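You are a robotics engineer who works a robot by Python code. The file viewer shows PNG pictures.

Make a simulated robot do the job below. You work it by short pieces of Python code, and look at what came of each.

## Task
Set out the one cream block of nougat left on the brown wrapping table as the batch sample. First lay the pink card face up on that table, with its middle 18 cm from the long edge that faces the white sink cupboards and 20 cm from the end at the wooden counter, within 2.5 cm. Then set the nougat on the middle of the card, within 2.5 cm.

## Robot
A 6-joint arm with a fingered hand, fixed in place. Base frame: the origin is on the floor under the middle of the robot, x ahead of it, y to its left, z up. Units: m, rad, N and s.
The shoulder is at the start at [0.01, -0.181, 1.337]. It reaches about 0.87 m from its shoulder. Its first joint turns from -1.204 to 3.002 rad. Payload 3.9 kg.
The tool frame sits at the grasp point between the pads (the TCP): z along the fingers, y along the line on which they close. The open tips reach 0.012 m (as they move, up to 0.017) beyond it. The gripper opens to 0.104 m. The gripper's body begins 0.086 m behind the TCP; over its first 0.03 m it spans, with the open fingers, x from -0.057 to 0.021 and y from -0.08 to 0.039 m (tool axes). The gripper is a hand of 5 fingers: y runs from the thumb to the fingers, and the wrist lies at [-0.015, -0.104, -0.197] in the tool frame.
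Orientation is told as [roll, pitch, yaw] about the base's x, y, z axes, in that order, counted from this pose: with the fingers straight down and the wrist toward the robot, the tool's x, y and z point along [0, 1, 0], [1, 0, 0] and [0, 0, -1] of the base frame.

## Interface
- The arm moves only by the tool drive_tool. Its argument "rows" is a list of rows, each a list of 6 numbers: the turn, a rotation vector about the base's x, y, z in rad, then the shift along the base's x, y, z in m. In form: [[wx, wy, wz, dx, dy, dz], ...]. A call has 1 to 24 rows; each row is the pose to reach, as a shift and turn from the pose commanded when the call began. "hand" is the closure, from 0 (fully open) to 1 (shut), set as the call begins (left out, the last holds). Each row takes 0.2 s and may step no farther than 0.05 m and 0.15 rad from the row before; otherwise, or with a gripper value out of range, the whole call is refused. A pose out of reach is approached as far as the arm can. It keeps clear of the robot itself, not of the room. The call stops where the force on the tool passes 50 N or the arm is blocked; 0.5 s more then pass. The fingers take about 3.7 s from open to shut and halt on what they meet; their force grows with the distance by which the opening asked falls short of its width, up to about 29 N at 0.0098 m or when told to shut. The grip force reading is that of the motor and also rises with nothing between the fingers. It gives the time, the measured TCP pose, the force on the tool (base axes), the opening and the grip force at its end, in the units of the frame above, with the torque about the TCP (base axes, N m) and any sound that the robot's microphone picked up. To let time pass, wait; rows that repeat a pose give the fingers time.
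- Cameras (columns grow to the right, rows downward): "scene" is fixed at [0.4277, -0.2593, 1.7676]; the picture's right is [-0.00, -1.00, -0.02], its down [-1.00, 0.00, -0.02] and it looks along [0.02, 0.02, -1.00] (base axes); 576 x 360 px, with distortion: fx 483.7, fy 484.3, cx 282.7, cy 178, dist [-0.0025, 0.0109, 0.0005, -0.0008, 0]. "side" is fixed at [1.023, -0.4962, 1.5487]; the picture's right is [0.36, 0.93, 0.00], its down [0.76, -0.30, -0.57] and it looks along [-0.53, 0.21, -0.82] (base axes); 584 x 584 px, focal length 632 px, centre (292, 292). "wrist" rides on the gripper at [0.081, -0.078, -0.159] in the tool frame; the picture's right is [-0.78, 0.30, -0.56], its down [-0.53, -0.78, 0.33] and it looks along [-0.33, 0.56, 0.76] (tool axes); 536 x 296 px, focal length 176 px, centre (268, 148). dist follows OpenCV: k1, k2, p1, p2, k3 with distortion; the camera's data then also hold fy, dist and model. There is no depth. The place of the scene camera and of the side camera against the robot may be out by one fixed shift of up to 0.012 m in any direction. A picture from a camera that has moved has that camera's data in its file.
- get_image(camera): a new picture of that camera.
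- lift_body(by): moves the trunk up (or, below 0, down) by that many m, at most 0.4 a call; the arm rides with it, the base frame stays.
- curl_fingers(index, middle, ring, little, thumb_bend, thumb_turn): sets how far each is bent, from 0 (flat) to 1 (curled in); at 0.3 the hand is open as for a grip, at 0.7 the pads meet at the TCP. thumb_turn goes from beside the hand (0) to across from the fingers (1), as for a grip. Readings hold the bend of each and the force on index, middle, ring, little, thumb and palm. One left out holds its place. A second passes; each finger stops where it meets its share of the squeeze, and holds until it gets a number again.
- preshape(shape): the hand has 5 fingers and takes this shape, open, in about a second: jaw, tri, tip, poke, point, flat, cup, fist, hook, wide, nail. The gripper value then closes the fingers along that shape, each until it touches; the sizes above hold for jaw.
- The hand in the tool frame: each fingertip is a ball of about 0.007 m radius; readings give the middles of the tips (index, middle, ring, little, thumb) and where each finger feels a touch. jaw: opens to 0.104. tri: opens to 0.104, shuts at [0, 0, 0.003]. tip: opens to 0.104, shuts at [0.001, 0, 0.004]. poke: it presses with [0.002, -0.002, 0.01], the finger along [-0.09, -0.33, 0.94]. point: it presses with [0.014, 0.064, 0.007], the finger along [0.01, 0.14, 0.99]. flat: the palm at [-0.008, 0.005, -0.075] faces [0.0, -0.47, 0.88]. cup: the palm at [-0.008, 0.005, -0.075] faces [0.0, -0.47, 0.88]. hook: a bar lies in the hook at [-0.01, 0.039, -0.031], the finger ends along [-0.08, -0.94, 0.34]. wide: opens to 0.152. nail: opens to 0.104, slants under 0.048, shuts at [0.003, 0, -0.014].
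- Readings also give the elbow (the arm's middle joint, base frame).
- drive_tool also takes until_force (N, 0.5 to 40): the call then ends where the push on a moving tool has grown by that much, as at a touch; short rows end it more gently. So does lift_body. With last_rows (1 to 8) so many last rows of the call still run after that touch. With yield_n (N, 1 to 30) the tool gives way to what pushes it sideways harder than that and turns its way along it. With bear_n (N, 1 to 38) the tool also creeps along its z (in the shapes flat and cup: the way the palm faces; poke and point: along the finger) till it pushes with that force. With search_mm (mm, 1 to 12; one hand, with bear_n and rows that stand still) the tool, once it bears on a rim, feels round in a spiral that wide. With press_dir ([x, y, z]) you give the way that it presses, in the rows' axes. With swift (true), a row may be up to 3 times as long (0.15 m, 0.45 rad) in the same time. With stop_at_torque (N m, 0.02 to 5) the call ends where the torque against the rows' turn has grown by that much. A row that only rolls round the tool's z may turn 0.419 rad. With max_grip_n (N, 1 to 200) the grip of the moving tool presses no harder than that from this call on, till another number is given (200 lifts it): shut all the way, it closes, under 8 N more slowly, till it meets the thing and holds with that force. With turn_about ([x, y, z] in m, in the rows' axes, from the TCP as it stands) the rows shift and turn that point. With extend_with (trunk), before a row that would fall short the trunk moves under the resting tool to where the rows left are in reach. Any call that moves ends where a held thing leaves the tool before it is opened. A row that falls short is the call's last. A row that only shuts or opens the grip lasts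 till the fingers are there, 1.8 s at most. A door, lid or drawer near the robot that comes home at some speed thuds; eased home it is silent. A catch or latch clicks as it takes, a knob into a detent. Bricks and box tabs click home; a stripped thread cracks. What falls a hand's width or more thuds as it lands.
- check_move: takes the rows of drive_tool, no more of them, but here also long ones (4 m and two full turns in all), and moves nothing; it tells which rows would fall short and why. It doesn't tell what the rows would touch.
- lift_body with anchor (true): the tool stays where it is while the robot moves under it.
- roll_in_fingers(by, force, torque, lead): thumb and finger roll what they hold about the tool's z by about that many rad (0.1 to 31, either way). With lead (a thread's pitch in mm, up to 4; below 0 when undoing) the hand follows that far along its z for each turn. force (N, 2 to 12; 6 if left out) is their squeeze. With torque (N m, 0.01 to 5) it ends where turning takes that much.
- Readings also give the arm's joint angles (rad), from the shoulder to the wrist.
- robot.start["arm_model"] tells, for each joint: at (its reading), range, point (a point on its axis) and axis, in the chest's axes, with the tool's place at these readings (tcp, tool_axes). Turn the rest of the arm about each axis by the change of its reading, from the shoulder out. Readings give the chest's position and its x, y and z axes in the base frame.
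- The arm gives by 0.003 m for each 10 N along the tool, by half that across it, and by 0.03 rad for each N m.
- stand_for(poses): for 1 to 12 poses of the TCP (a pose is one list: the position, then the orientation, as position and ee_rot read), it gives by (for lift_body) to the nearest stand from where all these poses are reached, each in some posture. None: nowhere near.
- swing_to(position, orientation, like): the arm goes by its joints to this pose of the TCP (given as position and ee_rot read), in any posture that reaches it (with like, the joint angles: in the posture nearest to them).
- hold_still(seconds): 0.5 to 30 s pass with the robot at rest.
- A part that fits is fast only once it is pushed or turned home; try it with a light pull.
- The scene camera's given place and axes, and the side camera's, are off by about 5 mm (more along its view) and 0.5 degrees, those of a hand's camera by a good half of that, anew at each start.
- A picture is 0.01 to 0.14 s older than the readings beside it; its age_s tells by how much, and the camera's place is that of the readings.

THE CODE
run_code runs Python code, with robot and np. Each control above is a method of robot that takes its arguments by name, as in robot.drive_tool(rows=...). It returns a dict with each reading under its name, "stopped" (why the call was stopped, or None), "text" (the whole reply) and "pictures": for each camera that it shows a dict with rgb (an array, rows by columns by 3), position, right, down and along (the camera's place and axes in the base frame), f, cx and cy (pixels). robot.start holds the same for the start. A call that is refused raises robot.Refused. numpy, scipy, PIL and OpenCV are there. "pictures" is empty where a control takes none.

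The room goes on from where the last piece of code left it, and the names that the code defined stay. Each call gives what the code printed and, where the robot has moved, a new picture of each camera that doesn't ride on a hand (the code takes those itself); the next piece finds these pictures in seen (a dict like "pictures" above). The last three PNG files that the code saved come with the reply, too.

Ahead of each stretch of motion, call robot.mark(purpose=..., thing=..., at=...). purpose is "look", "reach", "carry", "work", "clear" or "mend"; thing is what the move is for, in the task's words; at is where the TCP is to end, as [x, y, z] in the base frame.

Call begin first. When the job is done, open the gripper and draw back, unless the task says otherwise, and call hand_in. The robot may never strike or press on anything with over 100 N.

Request:
begin()

```text
The code runs in /workdir/runs/start0.
t: 0.0
position: [0.3541, -0.4957, 0.8931]
ee_rot: [0.002, 0.0, 0.0]
ft_force: [0.2, -0.2, 0.0]
ft_torque: [0.03, 0.03, 0.02]
width: 0.1038
gripper_force: 0.0
shape: jaw
bend: [0.3, 0.3, 0.3, 0.3, 0.3, 0.97]
finger forces: [0.1, 0.0, 0.0, 0.0, 0.0, 0.0]
fingertips: [[0.0061, 0.0584, 0.0022], [-0.0112, 0.0591, 0.0037], [-0.0271, 0.0592, 0.001], [-0.0429, 0.0561, -0.0189], [-0.0001, -0.06, 0.002]]
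joint angles: [-0.682, 1.309, 0.0, 1.812, 0.663, -0.382, 0.672]
elbow: [-0.0217, -0.5, 1.2535]
trunk travel left (down, up): [-0.439, 0.018]
chest position: [-0.0312, -0.0055, 1.3359]
chest axes: [[1.0, -0.0002, -0.001], [0.0002, 1.0, 0.0042], [0.001, -0.0042, 1.0]]
at 0 s; pictures: scene, side
```

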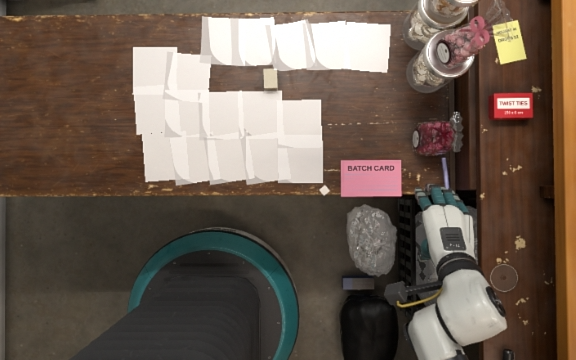

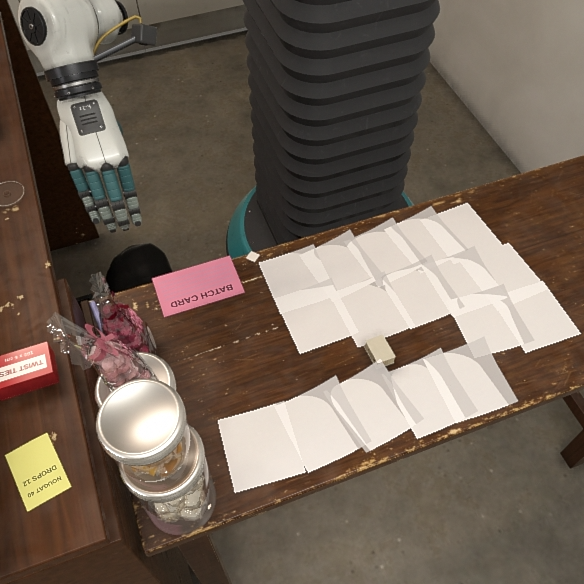

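```python
from PIL import Image
import cv2
print(robot.start.keys())
print(robot.start['arm_model'])
P={}
for c in ['scene','side','wrist']:
    r=robot.get_image(camera=c)
    p=r['pictures'][c]; P[c]=p
    print(c,{k:v for k,v in p.items() if k!='rgb'})
    im=Image.fromarray(p['rgb']); im.resize((im.width*(3 if c!='side' else 2),im.height*(3 if c!='side' else 2)),Image.LANCZOS).save(c+'.png')
```

```text
dict_keys(['stopped', 'text', 't', 'position', 'ee_rot', 'ft_force', 'ft_torque', 'width', 'gripper_force', 'shape', 'bend', 'finger forces', 'fingertips', 'joint angles', 'elbow', 'trunk travel left (down, up)', 'chest position', 'chest axes', 'pictures', 'arm_model'])
{'at': [-0.68295, 1.3083, 0.0, 1.81235, 0.6634, -0.38258, 0.67108], 'range': [[-1.15192, 2.96706], [-0.40143, 2.56563], [0.0, 0.0], [0.03491, 2.51327], [-2.86234, 2.86234], [-2.00713, 2.00713], [-3.00197, 3.00197]], 'point': [[0.0405, -0.106, 0.0015], [0.0405, -0.1757, 0.0018], [0.0242, -0.2716, -0.0178], [0.0094, -0.4956, -0.0823], [0.0871, -0.5015, -0.1474], [0.281, -0.5025, -0.2406], [0.3141, -0.5028, -0.2844]], 'axis': [[0.0, -1.0, 0.0042], [-0.7755, 0.0027, 0.6313], [0.0, 0.0, 0.0], [0.6097, -0.2564, 0.75], [0.7922, 0.2287, -0.5658], [0.4966, -0.7804, 0.38], [0.6025, -0.0051, -0.7981]], 'slides': [False, False, False, False, False, False, False], 'tcp': [0.3856, -0.4888, -0.4378], 'tool_axes': [[-0.0004, 1.0, -0.0067], [1.0, 0.0004, 0.0009], [0.0009, -0.0067, -1.0]]}
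scene {'position': array([ 0.4277, -0.2593,  1.7676]), 'right': array([-2.000e-04, -9.998e-01, -2.010e-02]), 'down': array([-9.998e-01,  6.000e-04, -2.180e-02]), 'along': array([ 0.0218,  0.0201, -0.9996]), 'f': 483.7, 'cx': 282.7, 'cy': 178.0, 'fy': 484.3, 'dist': array([-0.0025,  0.0109,  0.0005, -0.0008,  0.    ]), 'model': 'radial', 'age_s': 0.113}
side {'position': array([ 1.023 , -0.4962,  1.5487]), 'right': array([0.3619, 0.9322, 0.    ]), 'down': array([ 0.7641, -0.2967, -0.5728]), 'along': array([-0.534 ,  0.2073, -0.8197]), 'f': 631.5, 'cx': 292.0, 'cy': 292.0, 'age_s': 0.089}
wrist {'position': array([ 0.2752, -0.4162,  1.0509]), 'right': array([ 0.2958, -0.7764,  0.5566]), 'down': array([-0.7762, -0.5349, -0.3337]), 'along': array([ 0.5568, -0.3333, -0.7608]), 'f': 175.8, 'cx': 268.0, 'cy': 148.0, 'age_s': 0.044}
at 0 s; pictures: scene.png, side.png, wrist.png
```

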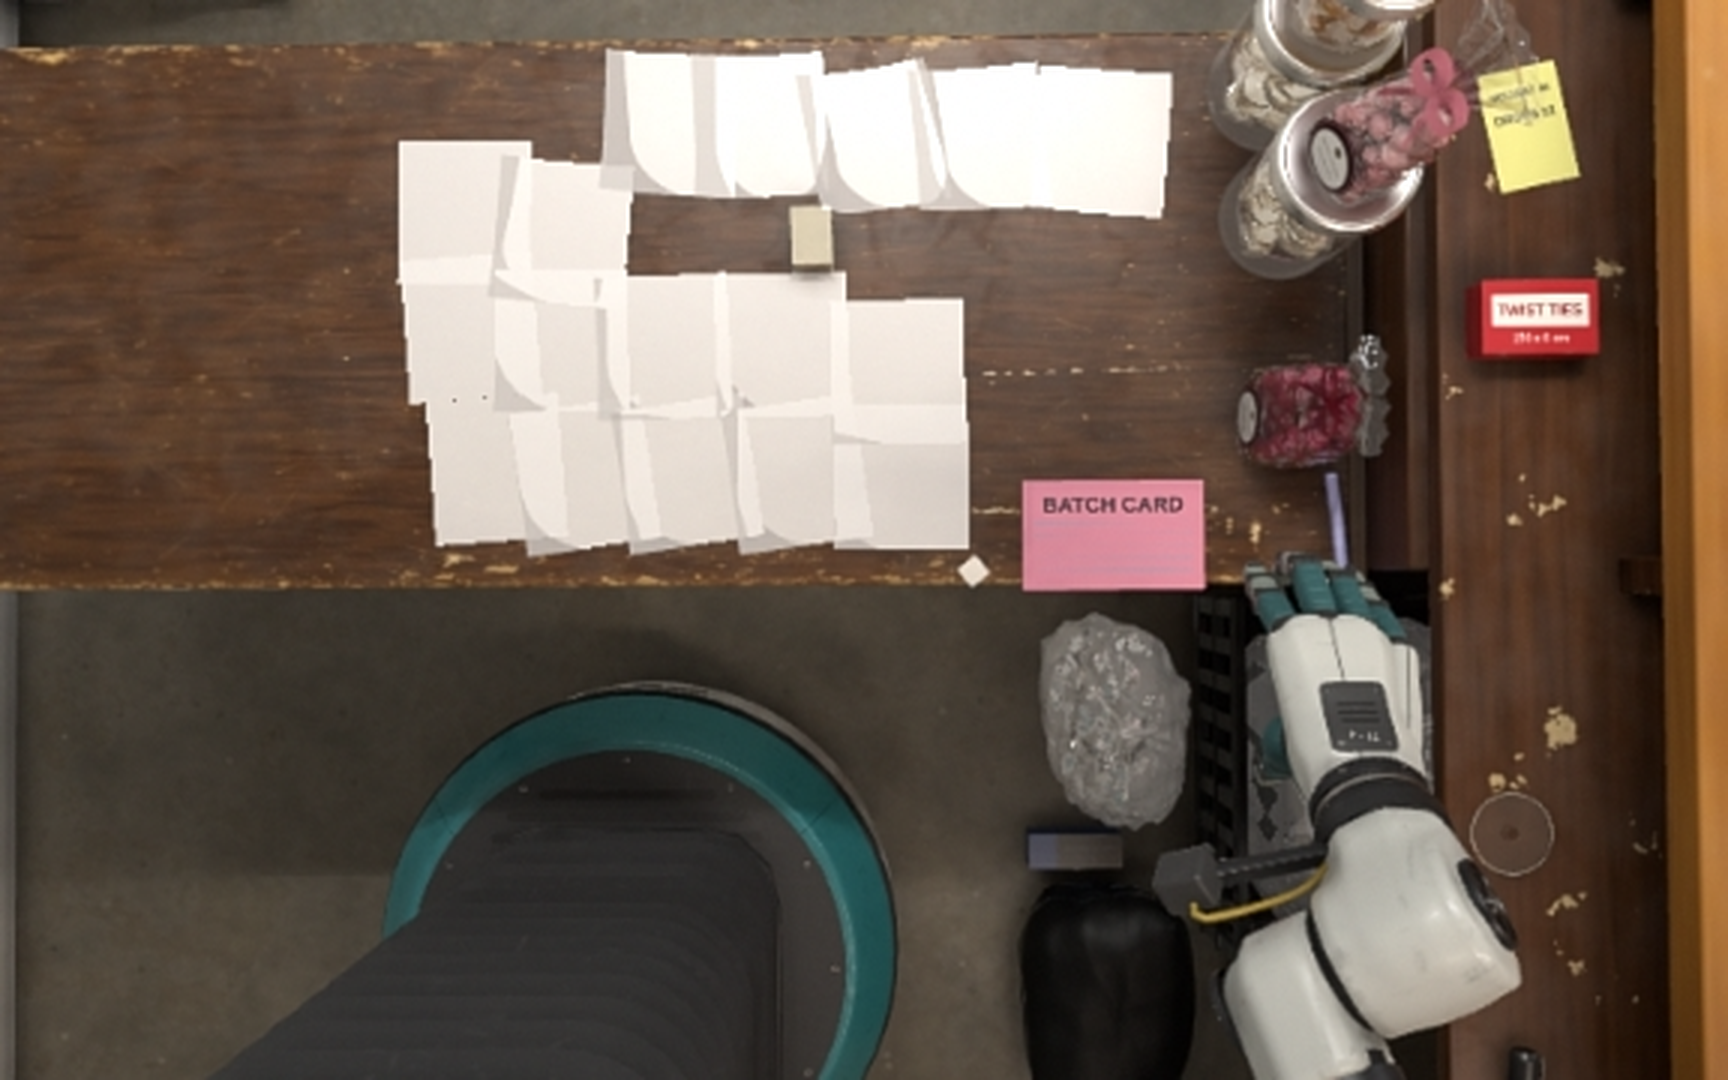

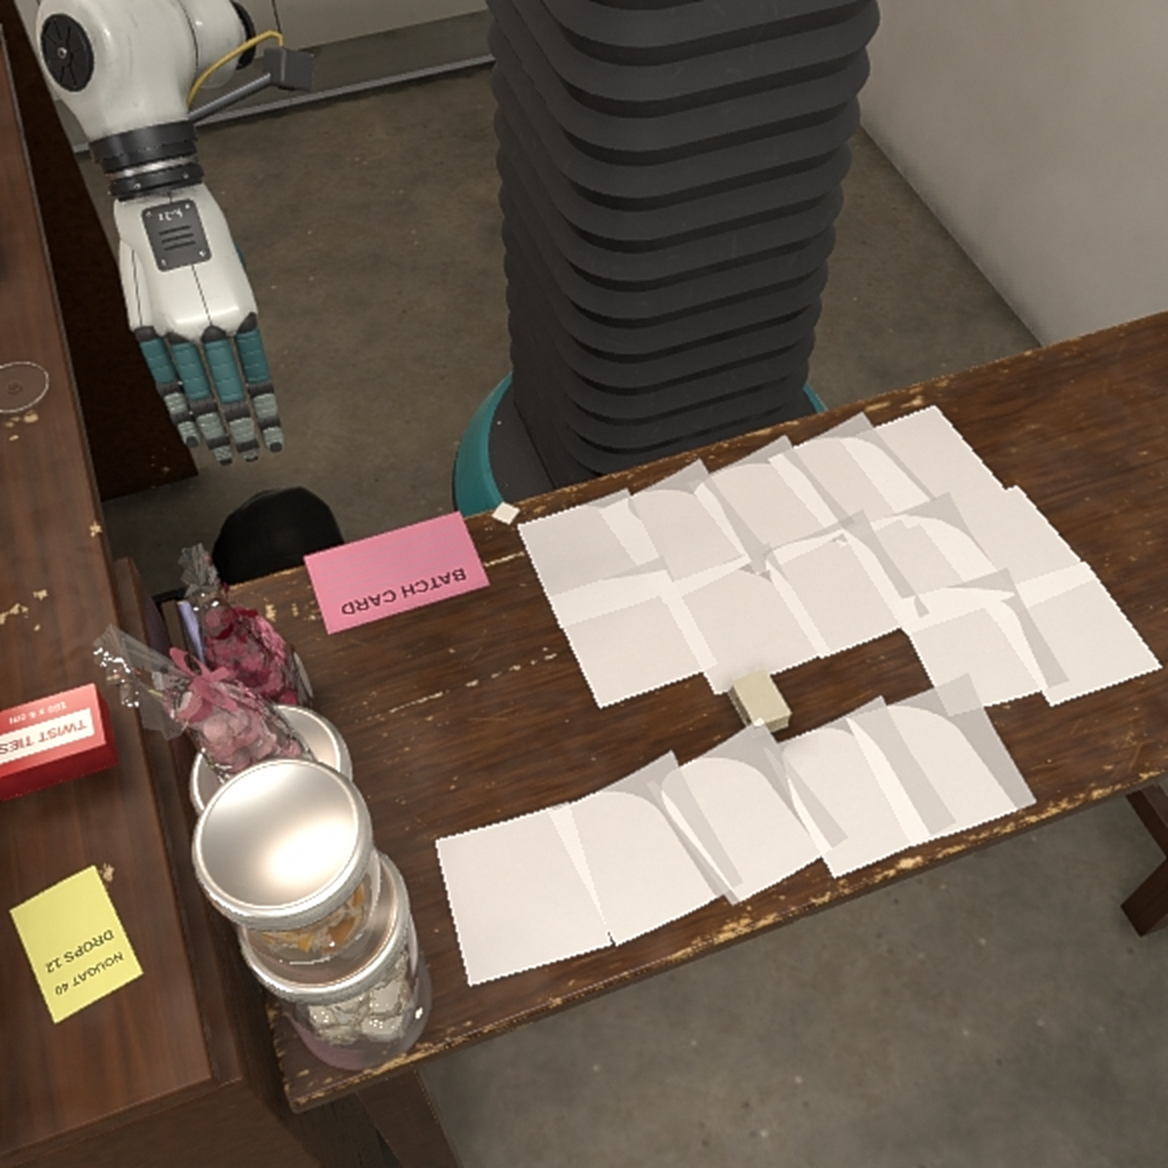

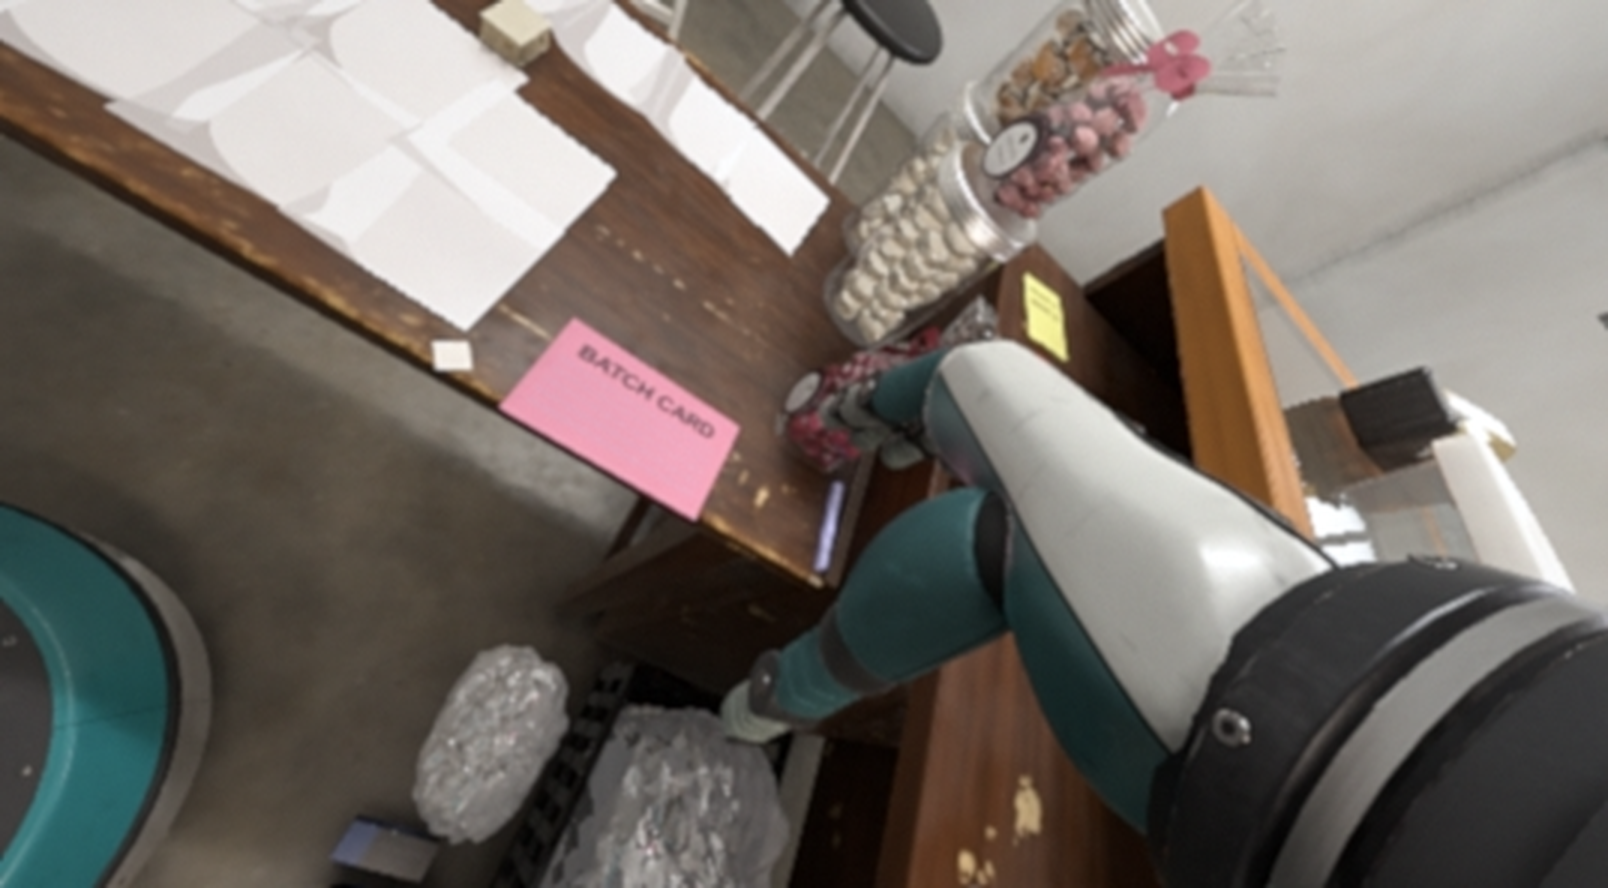

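```python
def crop(p,x0,y0,x1,y1,s,name,gain=1.0):
    im=Image.fromarray(p['rgb']).crop((x0,y0,x1,y1)).resize(((x1-x0)*s,(y1-y0)*s),Image.BICUBIC)
    a=np.array(im).astype(float)
    if gain!=1.0: a=255*(a/255)**(1/gain)
    a=a.astype(np.uint8).copy()
    for x in range((x0//10+1)*10,x1,10):
        X=int((x-x0+0.5)*s); cv2.line(a,(X,0),(X,8),(0,255,0),1); cv2.putText(a,str(x),(X-12,20),0,0.4,(0,255,0),1)
    for y in range((y0//10+1)*10,y1,10):
        Y=int((y-y0+0.5)*s); cv2.line(a,(0,Y),(8,Y),(0,255,0),1); cv2.putText(a,str(y),(10,Y+4),0,0.4,(0,255,0),1)
    Image.fromarray(a).save(name)
crop(P['scene'],310,60,500,215,8,'a.png',1.5)
crop(P['side'],50,230,280,380,6,'b.png',1.5)
crop(P['side'],0,0,300,140,5,'c.png',1.5)
```

```text
at 0 s; pictures: a.png, b.png, c.png
```

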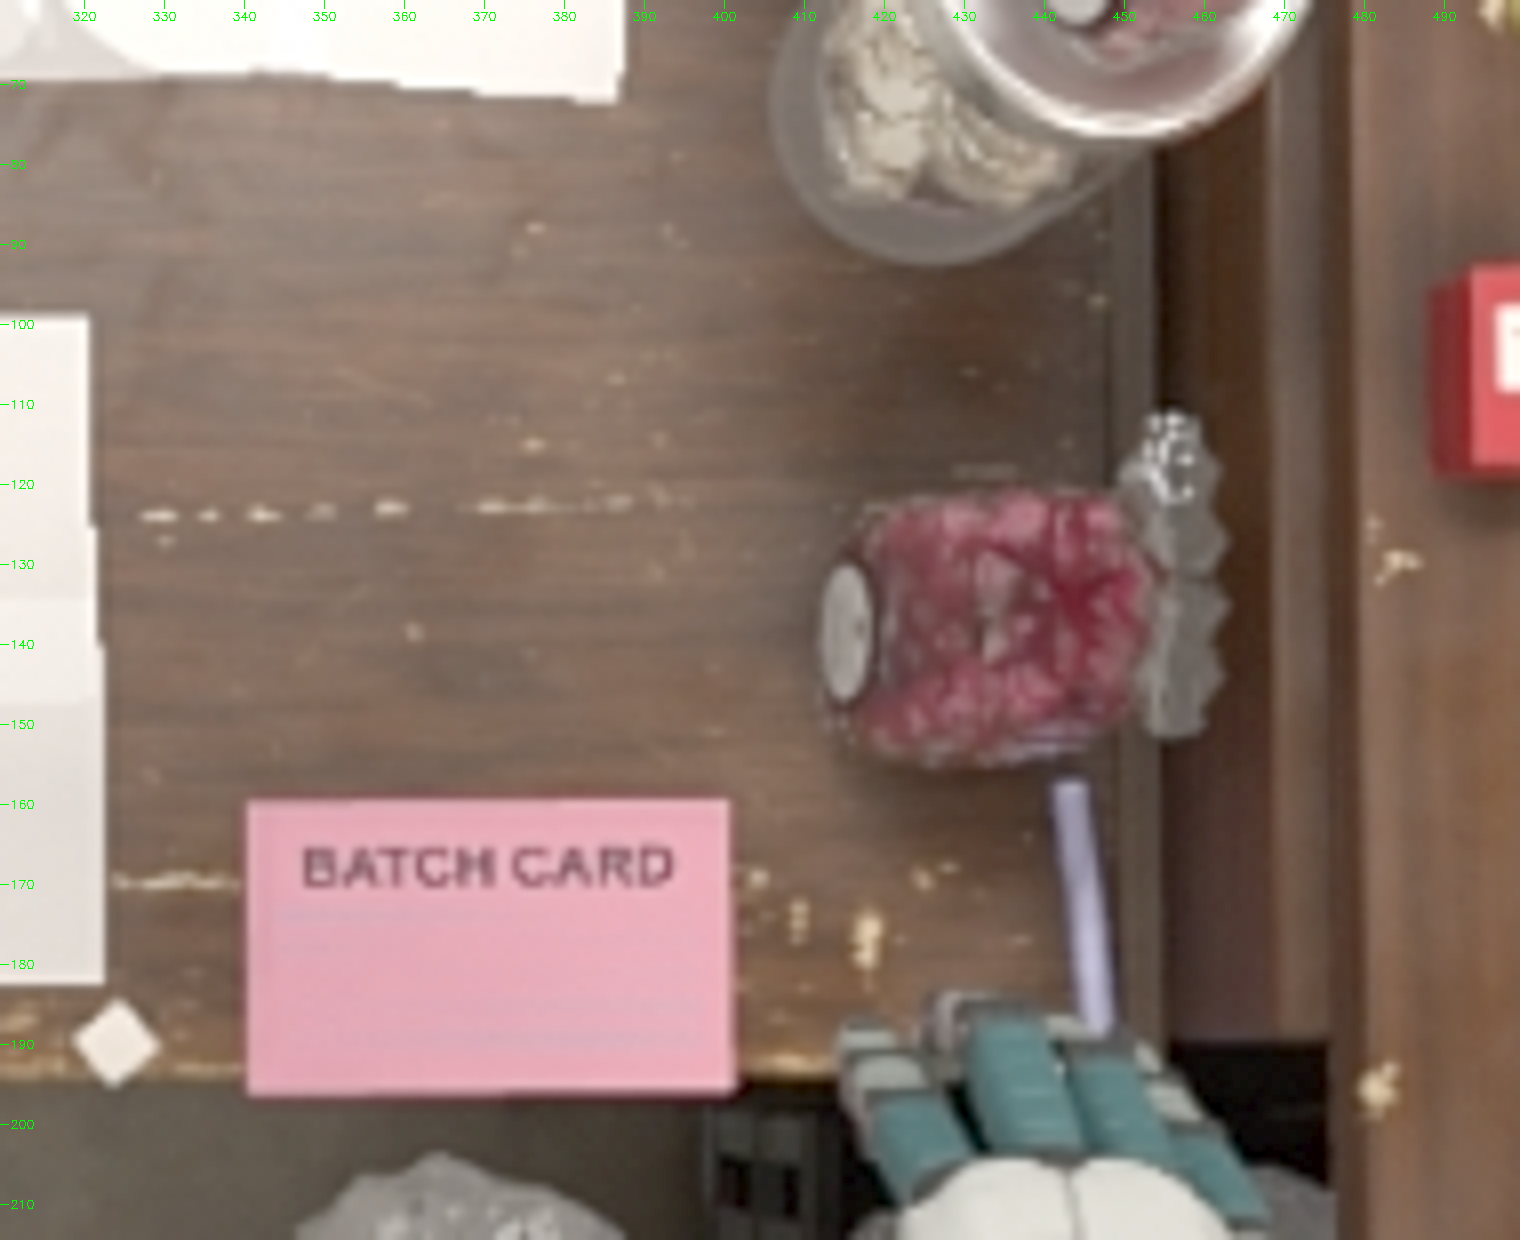

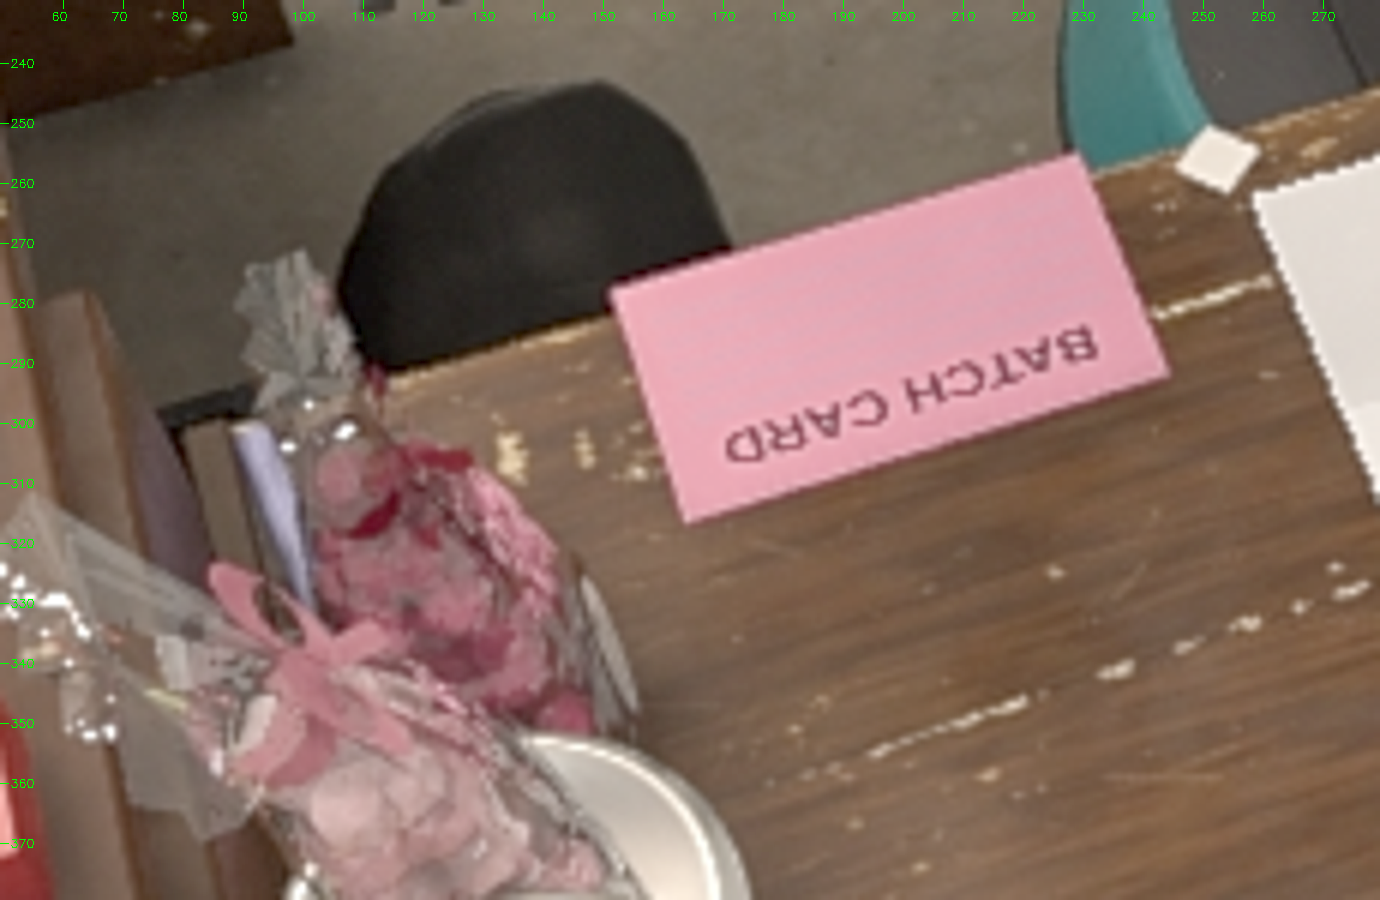

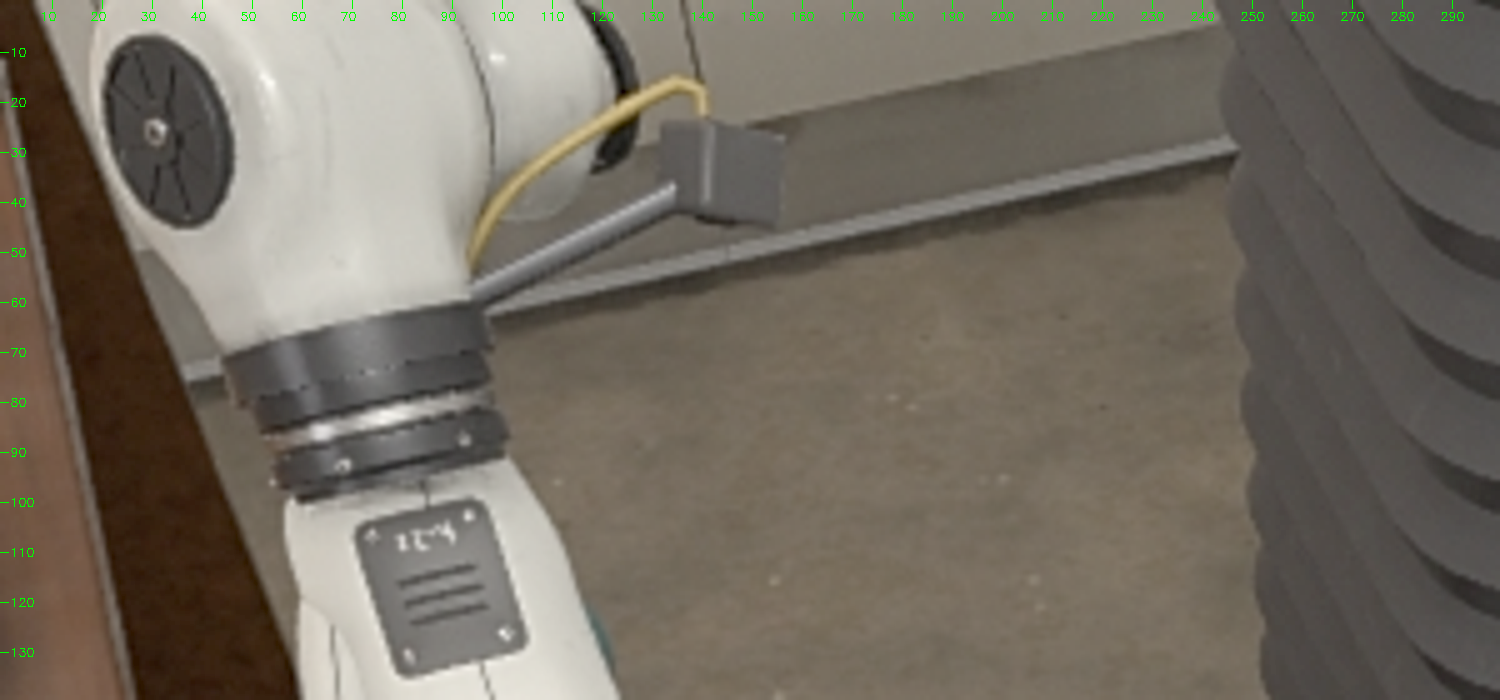

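```python
np.set_printoptions(precision=4,suppress=True)
def ray(p,u,v):
    if 'dist' in p:
        K=np.array([[p['f'],0,p['cx']],[0,p['fy'],p['cy']],[0,0,1]])
        x,y=cv2.undistortPoints(np.array([[[u,v]]],float),K,np.array(p['dist']))[0,0]
    else:
        x=(u-p['cx'])/p['f']; y=(v-p['cy'])/p['f']
    d=x*np.array(p['right'])+y*np.array(p['down'])+np.array(p['along'])
    return np.array(p['position']),d/np.linalg.norm(d)
def onz(p,u,v,z):
    o,d=ray(p,u,v); return o+d*(z-o[2])/d[2]
def tri(obs):
    A=np.zeros((3,3));b=np.zeros(3);R=[]
    for p,u,v in obs:
        o,d=ray(p,u,v);M=np.eye(3)-np.outer(d,d);A+=M;b+=M@o;R.append((o,M))
    X=np.linalg.solve(A,b)
    return X,[round(float(np.linalg.norm(M@(X-o))),4) for o,M in R]
def proj(p,X):
    d=np.array(X)-p['position']; z=d@p['along']
    return np.array([p['cx']+p['f']*(d@p['right'])/z,p['cy']+p.get('fy',p['f'])*(d@p['down'])/z])
S,D,W=P['scene'],P['side'],P['wrist']
sc=lambda X,Y:(310+X/8-0.5,60+Y/8-0.5)
sd=lambda X,Y:(50+X/6-0.5,230+Y/6-0.5)
wr=lambda X,Y:(X/3-0.5,Y/3-0.5)
pts={'farL':(sc(247,799),sd(1171,375),wr(574,317)),'farR':(sc(730,798),sd(686,524),wr(740,427)),'nearR':(sc(737,1095),sd(608,288),wr(695,521)),'nearL':(sc(247,1097),sd(1078,151),wr(499,406)),
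'scrap':(sc(116,1043),sd(1218,159),wr(452,355)),'papernear':(sc(105,984),sd(1252,194),wr(466,330)),'paperfar':(sc(89,315),(600/2-.5,707/2-.5),wr(617,175))}
for k,(a,b,c) in pts.items():
    print(k,tri([(S,*a),(D,*b)]),tri([(S,*a),(W,*c)]),tri([(D,*b),(W,*c)]),tri([(S,*a),(D,*b),(W,*c)]))
crop(S,240,50,310,110,16,'a.png')
crop(D,340,310,420,390,14,'b.png')
crop(W,140,0,210,50,16,'c.png')
```

```text
farL (array([ 0.487 , -0.3617,  0.764 ]), [0.0032, 0.0032]) (array([ 0.4915, -0.3651,  0.7248]), [0.0027, 0.0027]) (array([ 0.4765, -0.3668,  0.7498]), [0.0045, 0.0045]) (array([ 0.4817, -0.3645,  0.7491]), [0.0084, 0.0054, 0.0076])
farR (array([ 0.4871, -0.4868,  0.7648]), [0.0037, 0.0037]) (array([ 0.49  , -0.4965,  0.7292]), [0.0053, 0.0053]) (array([ 0.4757, -0.493 ,  0.7516]), [0.003, 0.003]) (array([ 0.4812, -0.491 ,  0.7515]), [0.0091, 0.004, 0.0074])
nearR (array([ 0.4106, -0.4876,  0.7659]), [0.0033, 0.0033]) (array([ 0.4105, -0.4984,  0.7248]), [0.0048, 0.0048]) (array([ 0.3988, -0.493 ,  0.7538]), [0.0026, 0.0026]) (array([ 0.4038, -0.4912,  0.754 ]), [0.0086, 0.0032, 0.0069])
nearL (array([ 0.41  , -0.3614,  0.764 ]), [0.0031, 0.0031]) (array([ 0.4116, -0.3649,  0.7216]), [0.0026, 0.0026]) (array([ 0.4003, -0.3671,  0.7527]), [0.0046, 0.0046]) (array([ 0.4045, -0.3646,  0.7515]), [0.008, 0.0047, 0.0077])
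scrap (array([ 0.424 , -0.3276,  0.7617]), [0.0029, 0.0029]) (array([ 0.4258, -0.3289,  0.7191]), [0.0016, 0.0016]) (array([ 0.4137, -0.3326,  0.7483]), [0.005, 0.005]) (array([ 0.4182, -0.3302,  0.7473]), [0.008, 0.0055, 0.0078])
papernear (array([ 0.4394, -0.3241,  0.7636]), [0.0023, 0.0023]) (array([ 0.4418, -0.326 ,  0.7239]), [0.0019, 0.0019]) (array([ 0.4298, -0.329 ,  0.7503]), [0.0055, 0.0055]) (array([ 0.4341, -0.3267,  0.7494]), [0.0075, 0.0058, 0.008])
paperfar (array([ 0.6134, -0.3218,  0.76  ]), [0.0037, 0.0037]) (array([ 0.6221, -0.3234,  0.7272]), [0.0034, 0.0034]) (array([ 0.6052, -0.3267,  0.7454]), [0.0046, 0.0046]) (array([ 0.6106, -0.324 ,  0.745 ]), [0.0084, 0.0058, 0.0076])
at 0 s; pictures: a.png, b.png, c.png
```

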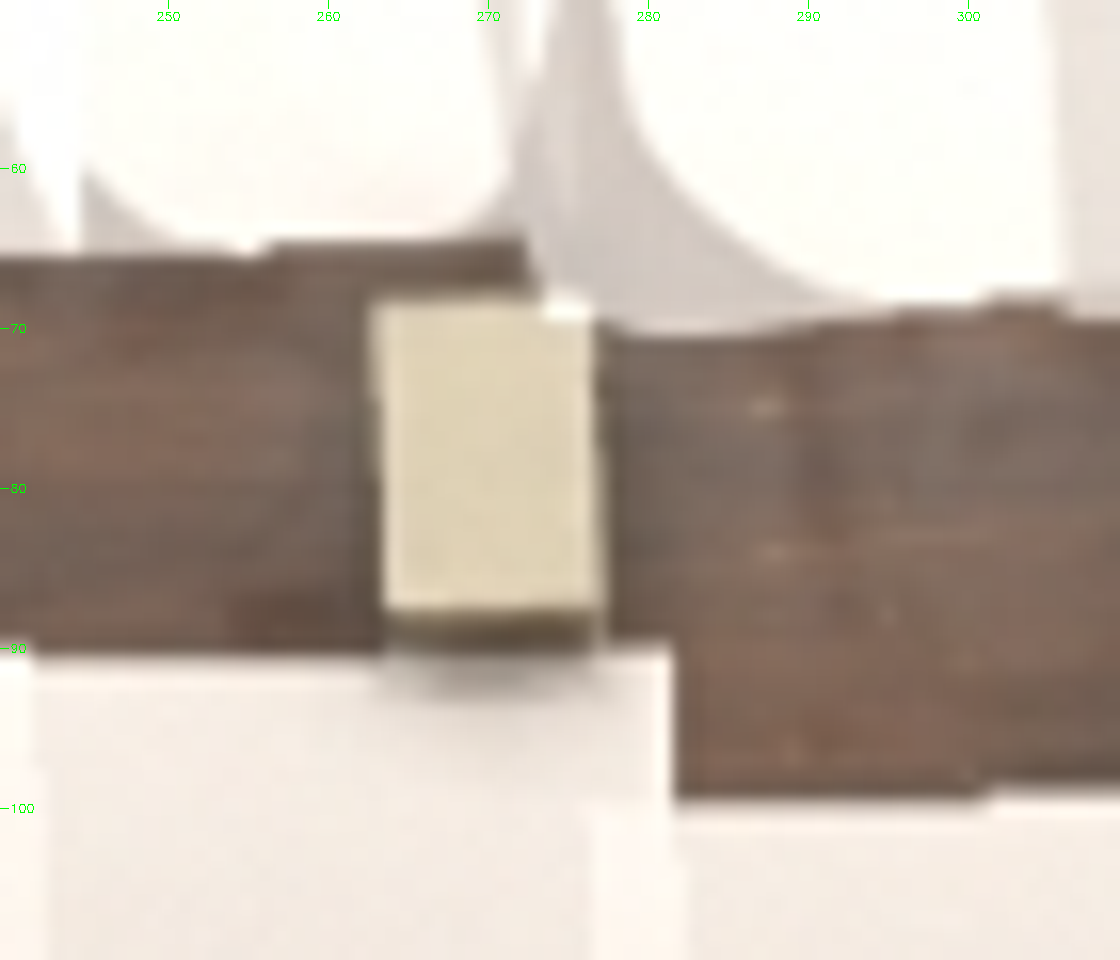

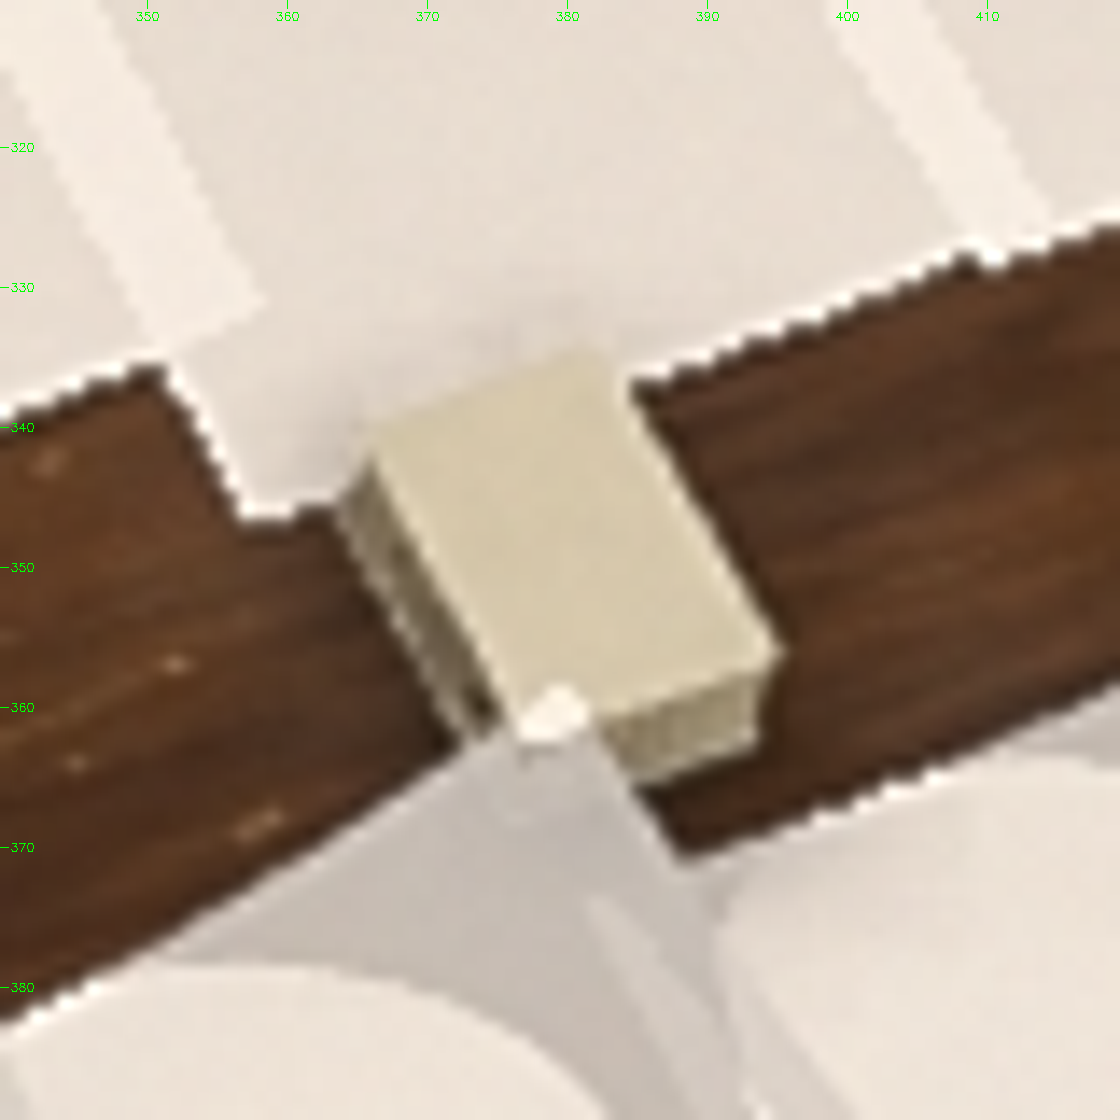

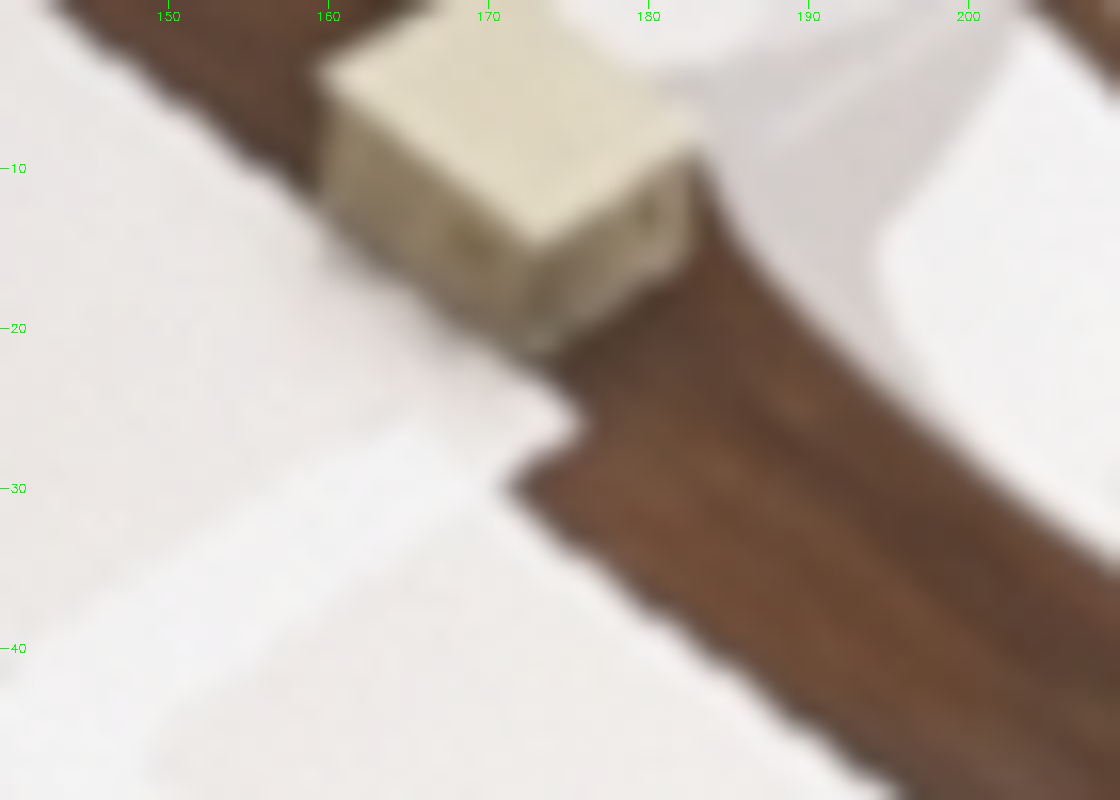

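```python
def avg(c,n=6):
    ps=[robot.get_image(camera=c)['pictures'][c] for i in range(n)]
    p=dict(ps[0]); p['rgb']=np.mean([q['rgb'].astype(float) for q in ps],0).round().astype(np.uint8); return p
S,D,W=avg('scene'),avg('side'),avg('wrist')
S0,D0,W0=S,D,W
crop(D,70,440,250,584,7,'a.png',1.8)
crop(W,200,100,340,260,7,'b.png',1.8)
crop(D,70,180,160,250,12,'c.png',1.4)
```

```text
at 0 s; pictures: a.png, b.png, c.png
```

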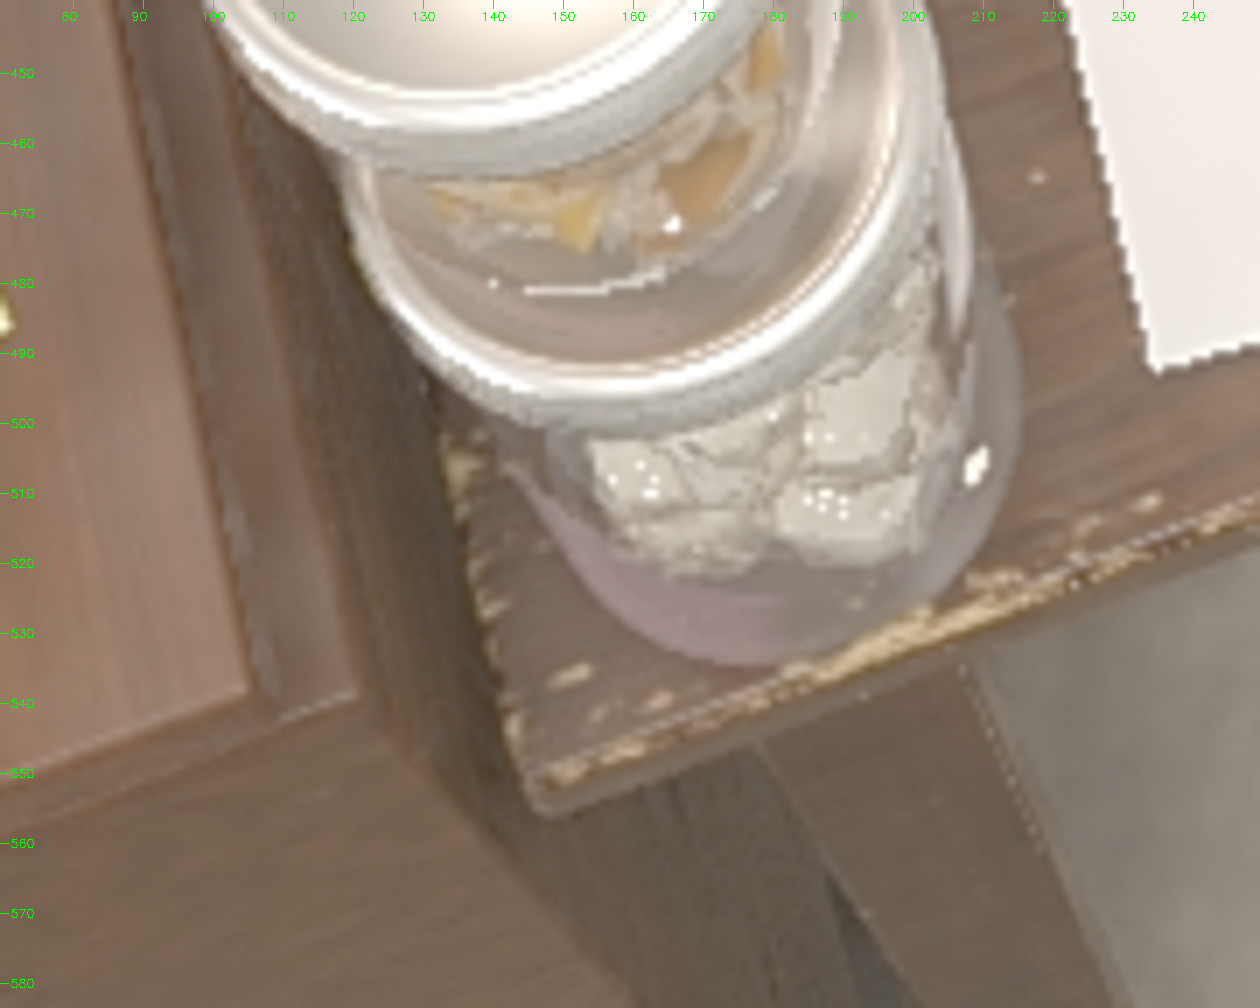

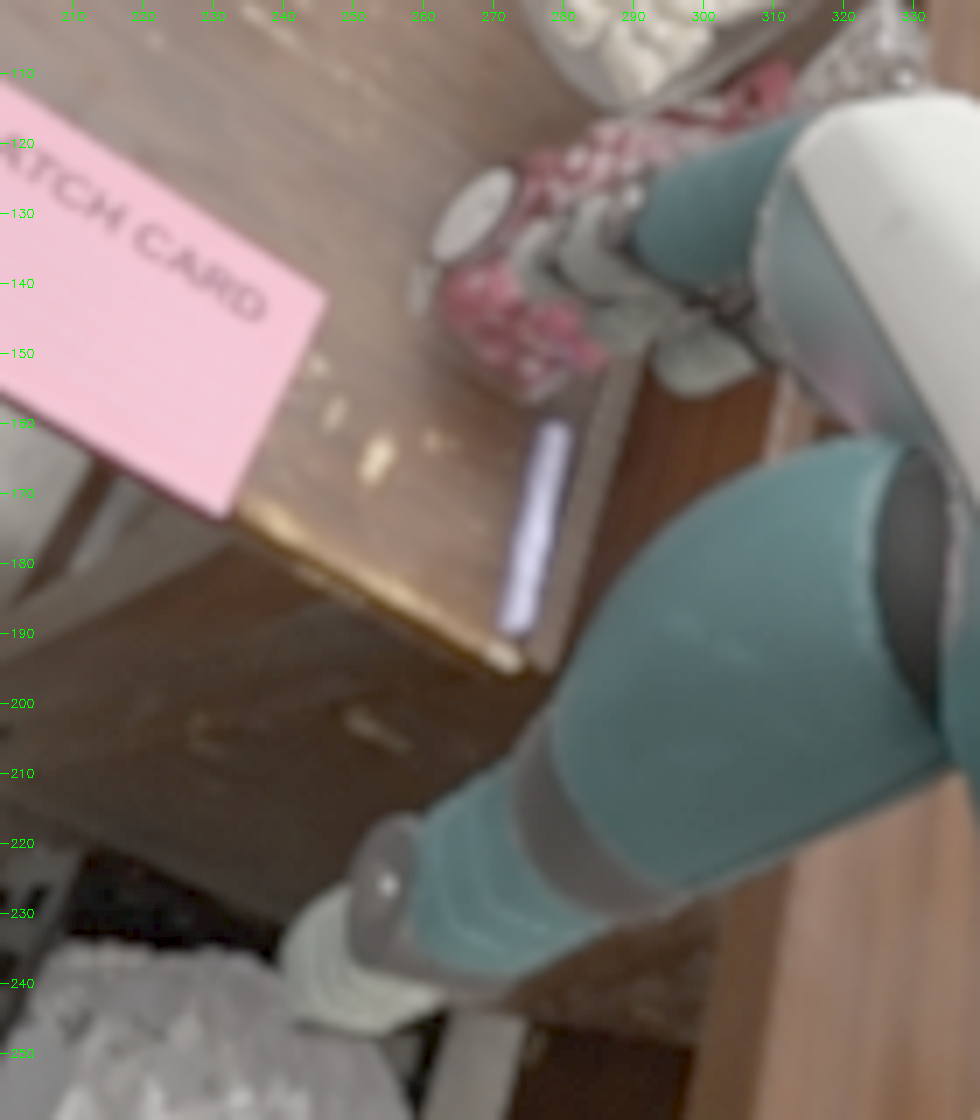

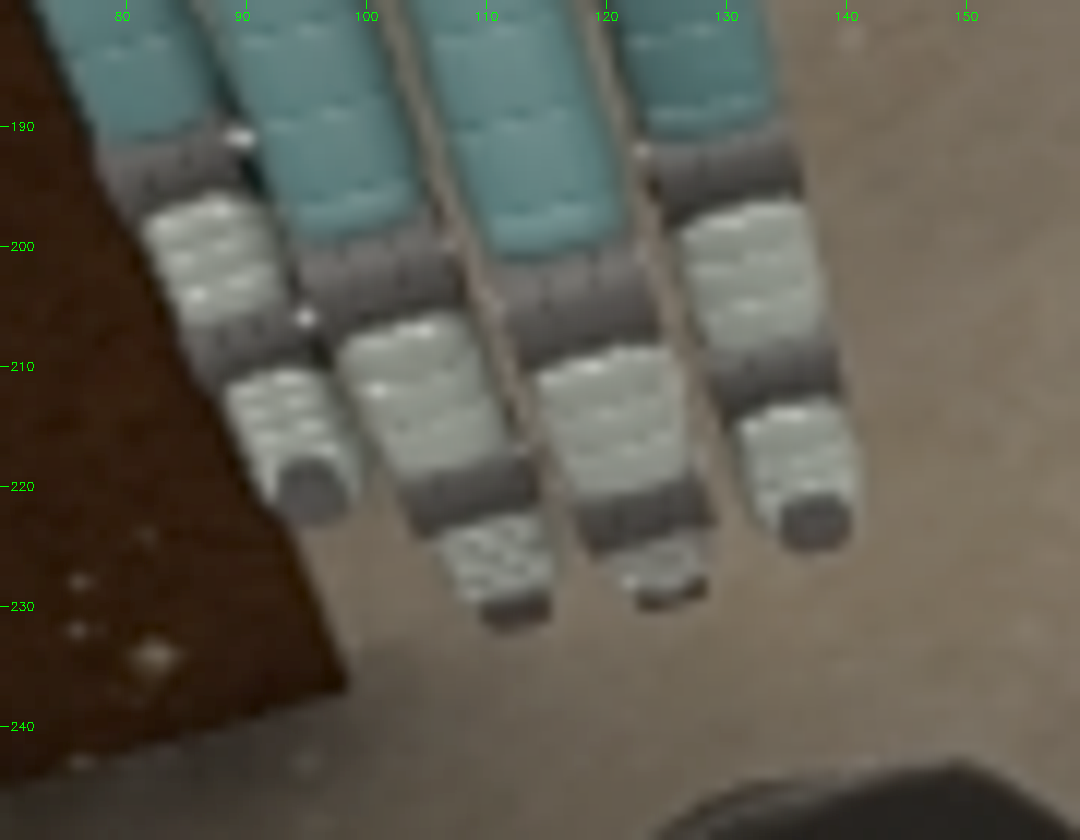

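```python
from scipy.spatial.transform import Rotation as Rot
from scipy.optimize import least_squares
R0=np.array([[0,1,0],[1,0,0],[0,0,-1]],float).T
def Rtool(e): return Rot.from_euler('xyz',e).as_matrix()@R0
st=robot.start
tips=[np.array(st['position'])+Rtool(st['ee_rot'])@np.array(t) for t in st['fingertips']]
for t in tips: print(t,proj(D,t),proj(S,t),proj(W,t))
def adj(p,dx,dr):
    q=dict(p);R=Rot.from_rotvec(dr).as_matrix()
    q['position']=p['position']+dx
    for k in ['right','down','along']: q[k]=R@p[k]
    return q
keys=list(pts)
tipobs=[(0,(136.5,220.5)),(1,(124.5,225.5)),(2,(111.5,227.5)),(3,(95,218.5))]
def cams(x): return adj(S0,x[0:3]+x[18:21],x[3:6]),adj(D0,x[6:9]+x[18:21],x[9:12]),adj(W0,x[12:15],x[15:18])
def res(x):
    cs=cams(x);r=[]
    for i,k in enumerate(keys):
        X=np.r_[x[22+2*i:24+2*i],x[21]]
        for c,o in zip(cs,pts[k]): r+=list((proj(c,X)-o)/0.5)
    for i,o in tipobs: r+=list((proj(cs[1],tips[i])-o)/2.0)
    r+=list(x[0:3]/0.004)+list(x[3:6]/0.006)+list(x[6:9]/0.004)+list(x[9:12]/0.006)+list(x[12:15]/0.0025)+list(x[15:18]/0.004)+list(x[18:21]/0.006)
    return np.array(r)
x0=np.r_[np.zeros(21),0.755,np.concatenate([onz(S,*pts[k][0],0.755)[:2] for k in keys])]
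sol=least_squares(res,x0,x_scale=0.01);x=sol.x
print('cost',sol.cost,x[:21].reshape(-1,3),'z',x[21],np.sqrt(np.diag(np.linalg.inv(sol.jac.T@sol.jac)))[21:24])
for i,k in enumerate(keys): print(k,x[22+2*i:24+2*i])
Sa,Da,Wa=cams(x);zt=x[21]
print('near corner',onz(Da,88,299.5,zt),onz(Wa,274.5,194,zt),'far corner',onz(Da,145,551.5,zt))
print('end',onz(Sa,448.3,105,zt),onz(Sa,448.7,160,zt))
print('near edge',onz(Sa,410,194.5,zt),onz(Sa,335,194.7,zt),onz(Sa,10,196.3,zt),onz(Da,232,258.5,zt),onz(Da,150,282,zt))
print('far edge',onz(Sa,390,10.5,zt),onz(Sa,20,15,zt))
sn=lambda X,Y:(240+X/16-.5,50+Y/16-.5); dn=lambda X,Y:(340+X/14-.5,310+Y/14-.5); wn=lambda X,Y:(140+X/16-.5,Y/16-.5)
print('nougat',tri([(Sa,*sn(385,608)),(Da,*dn(597,340)),(Wa,*wn(315,72))]),tri([(Sa,*sn(603,606)),(Da,*dn(362,432)),(Wa,*wn(537,243))]),tri([(Sa,*sn(372,302)),(Da,*dn(783,655))]))
print('counter', tri([(Sa,1479/3,76/3),(Da,143/2,972/2)]),tri([(Sa,1579/3,176/3),(Da,11/2,911/2)]))
for yaw in [0,0.5,1.0,1.57]:
  for pit in [0,-0.4]:
    e=(Rot.from_rotvec([0,pit,0])*Rot.from_rotvec([0,0,yaw])).as_euler('xyz')
    print(yaw,pit,robot.stand_for(poses=[[0.65,-0.215,0.77,*e]])['text'])
```

```text
[ 0.4125 -0.4896  0.8909] [135.4789 225.2025] [420.2945 196.9916] [274.7503 137.0041]
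[ 0.4132 -0.5069  0.8894] [123.3875 229.7788] [429.7084 196.5898] [284.3075 144.4037]
[ 0.4133 -0.5228  0.892 ] [111.4175 231.7811] [439.0285 196.5602] [294.5226 150.137 ]
[ 0.4102 -0.5386  0.9119] [ 95.6299 223.6974] [451.5468 198.5175] [313.6983 153.6173]
[ 0.2941 -0.4958  0.8911] [112.8169 169.2857] [424.2166 263.0617] [244.1108 238.0241]
cost 9.011527898531329 [[-0.0013 -0.0013  0.0002]
 [-0.0032  0.0026 -0.0044]
 [-0.0006  0.0006 -0.0024]
 [ 0.001  -0.0053  0.0048]
 [-0.0007  0.0031  0.0021]
 [ 0.0041 -0.0021  0.0001]
 [-0.0041 -0.0017 -0.0049]] z 0.7463858714291367 [0.003  0.0021 0.0016]
farL [ 0.4799 -0.3662]
farR [ 0.4797 -0.4931]
nearR [ 0.402  -0.4938]
nearL [ 0.4027 -0.3662]
scrap [ 0.4165 -0.3321]
papernear [ 0.4323 -0.3284]
paperfar [ 0.6081 -0.3263]
near corner [ 0.4082 -0.5926  0.7464] [ 0.41   -0.5975  0.7464] far corner [ 0.7941 -0.5966  0.7464]
end [ 0.5932 -0.5935  0.7464] [ 0.4779 -0.593   0.7464]
near edge [ 0.4061 -0.5116  0.7464] [ 0.4063 -0.3548  0.7464] [0.4062 0.3324 0.7464] [ 0.4109 -0.3644  0.7464] [ 0.4096 -0.497   0.7464]
far edge [ 0.7939 -0.4734  0.7464] [0.7921 0.3132 0.7464]
nougat (array([ 0.6296, -0.2068,  0.7623]), [0.0002, 0.0007, 0.0005]) (array([ 0.6305, -0.2347,  0.7624]), [0.0008, 0.0006, 0.0005]) (array([ 0.6695, -0.2055,  0.7619]), [0.0005, 0.0005])
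counter (array([ 0.7266, -0.6447,  0.8483]), [0.0014, 0.0014]) (array([ 0.6636, -0.7088,  0.8446]), [0.0006, 0.0006])
0 0 by: -0.3
0 -0.4 by: -0.2
0.5 0 by: -0.3
0.5 -0.4 by: -0.2
1.0 0 by: -0.4
1.0 -0.4 by: -0.3
1.57 0 by: -0.3
1.57 -0.4 by: -0.4
at 0 s; pictures: scene, side
```

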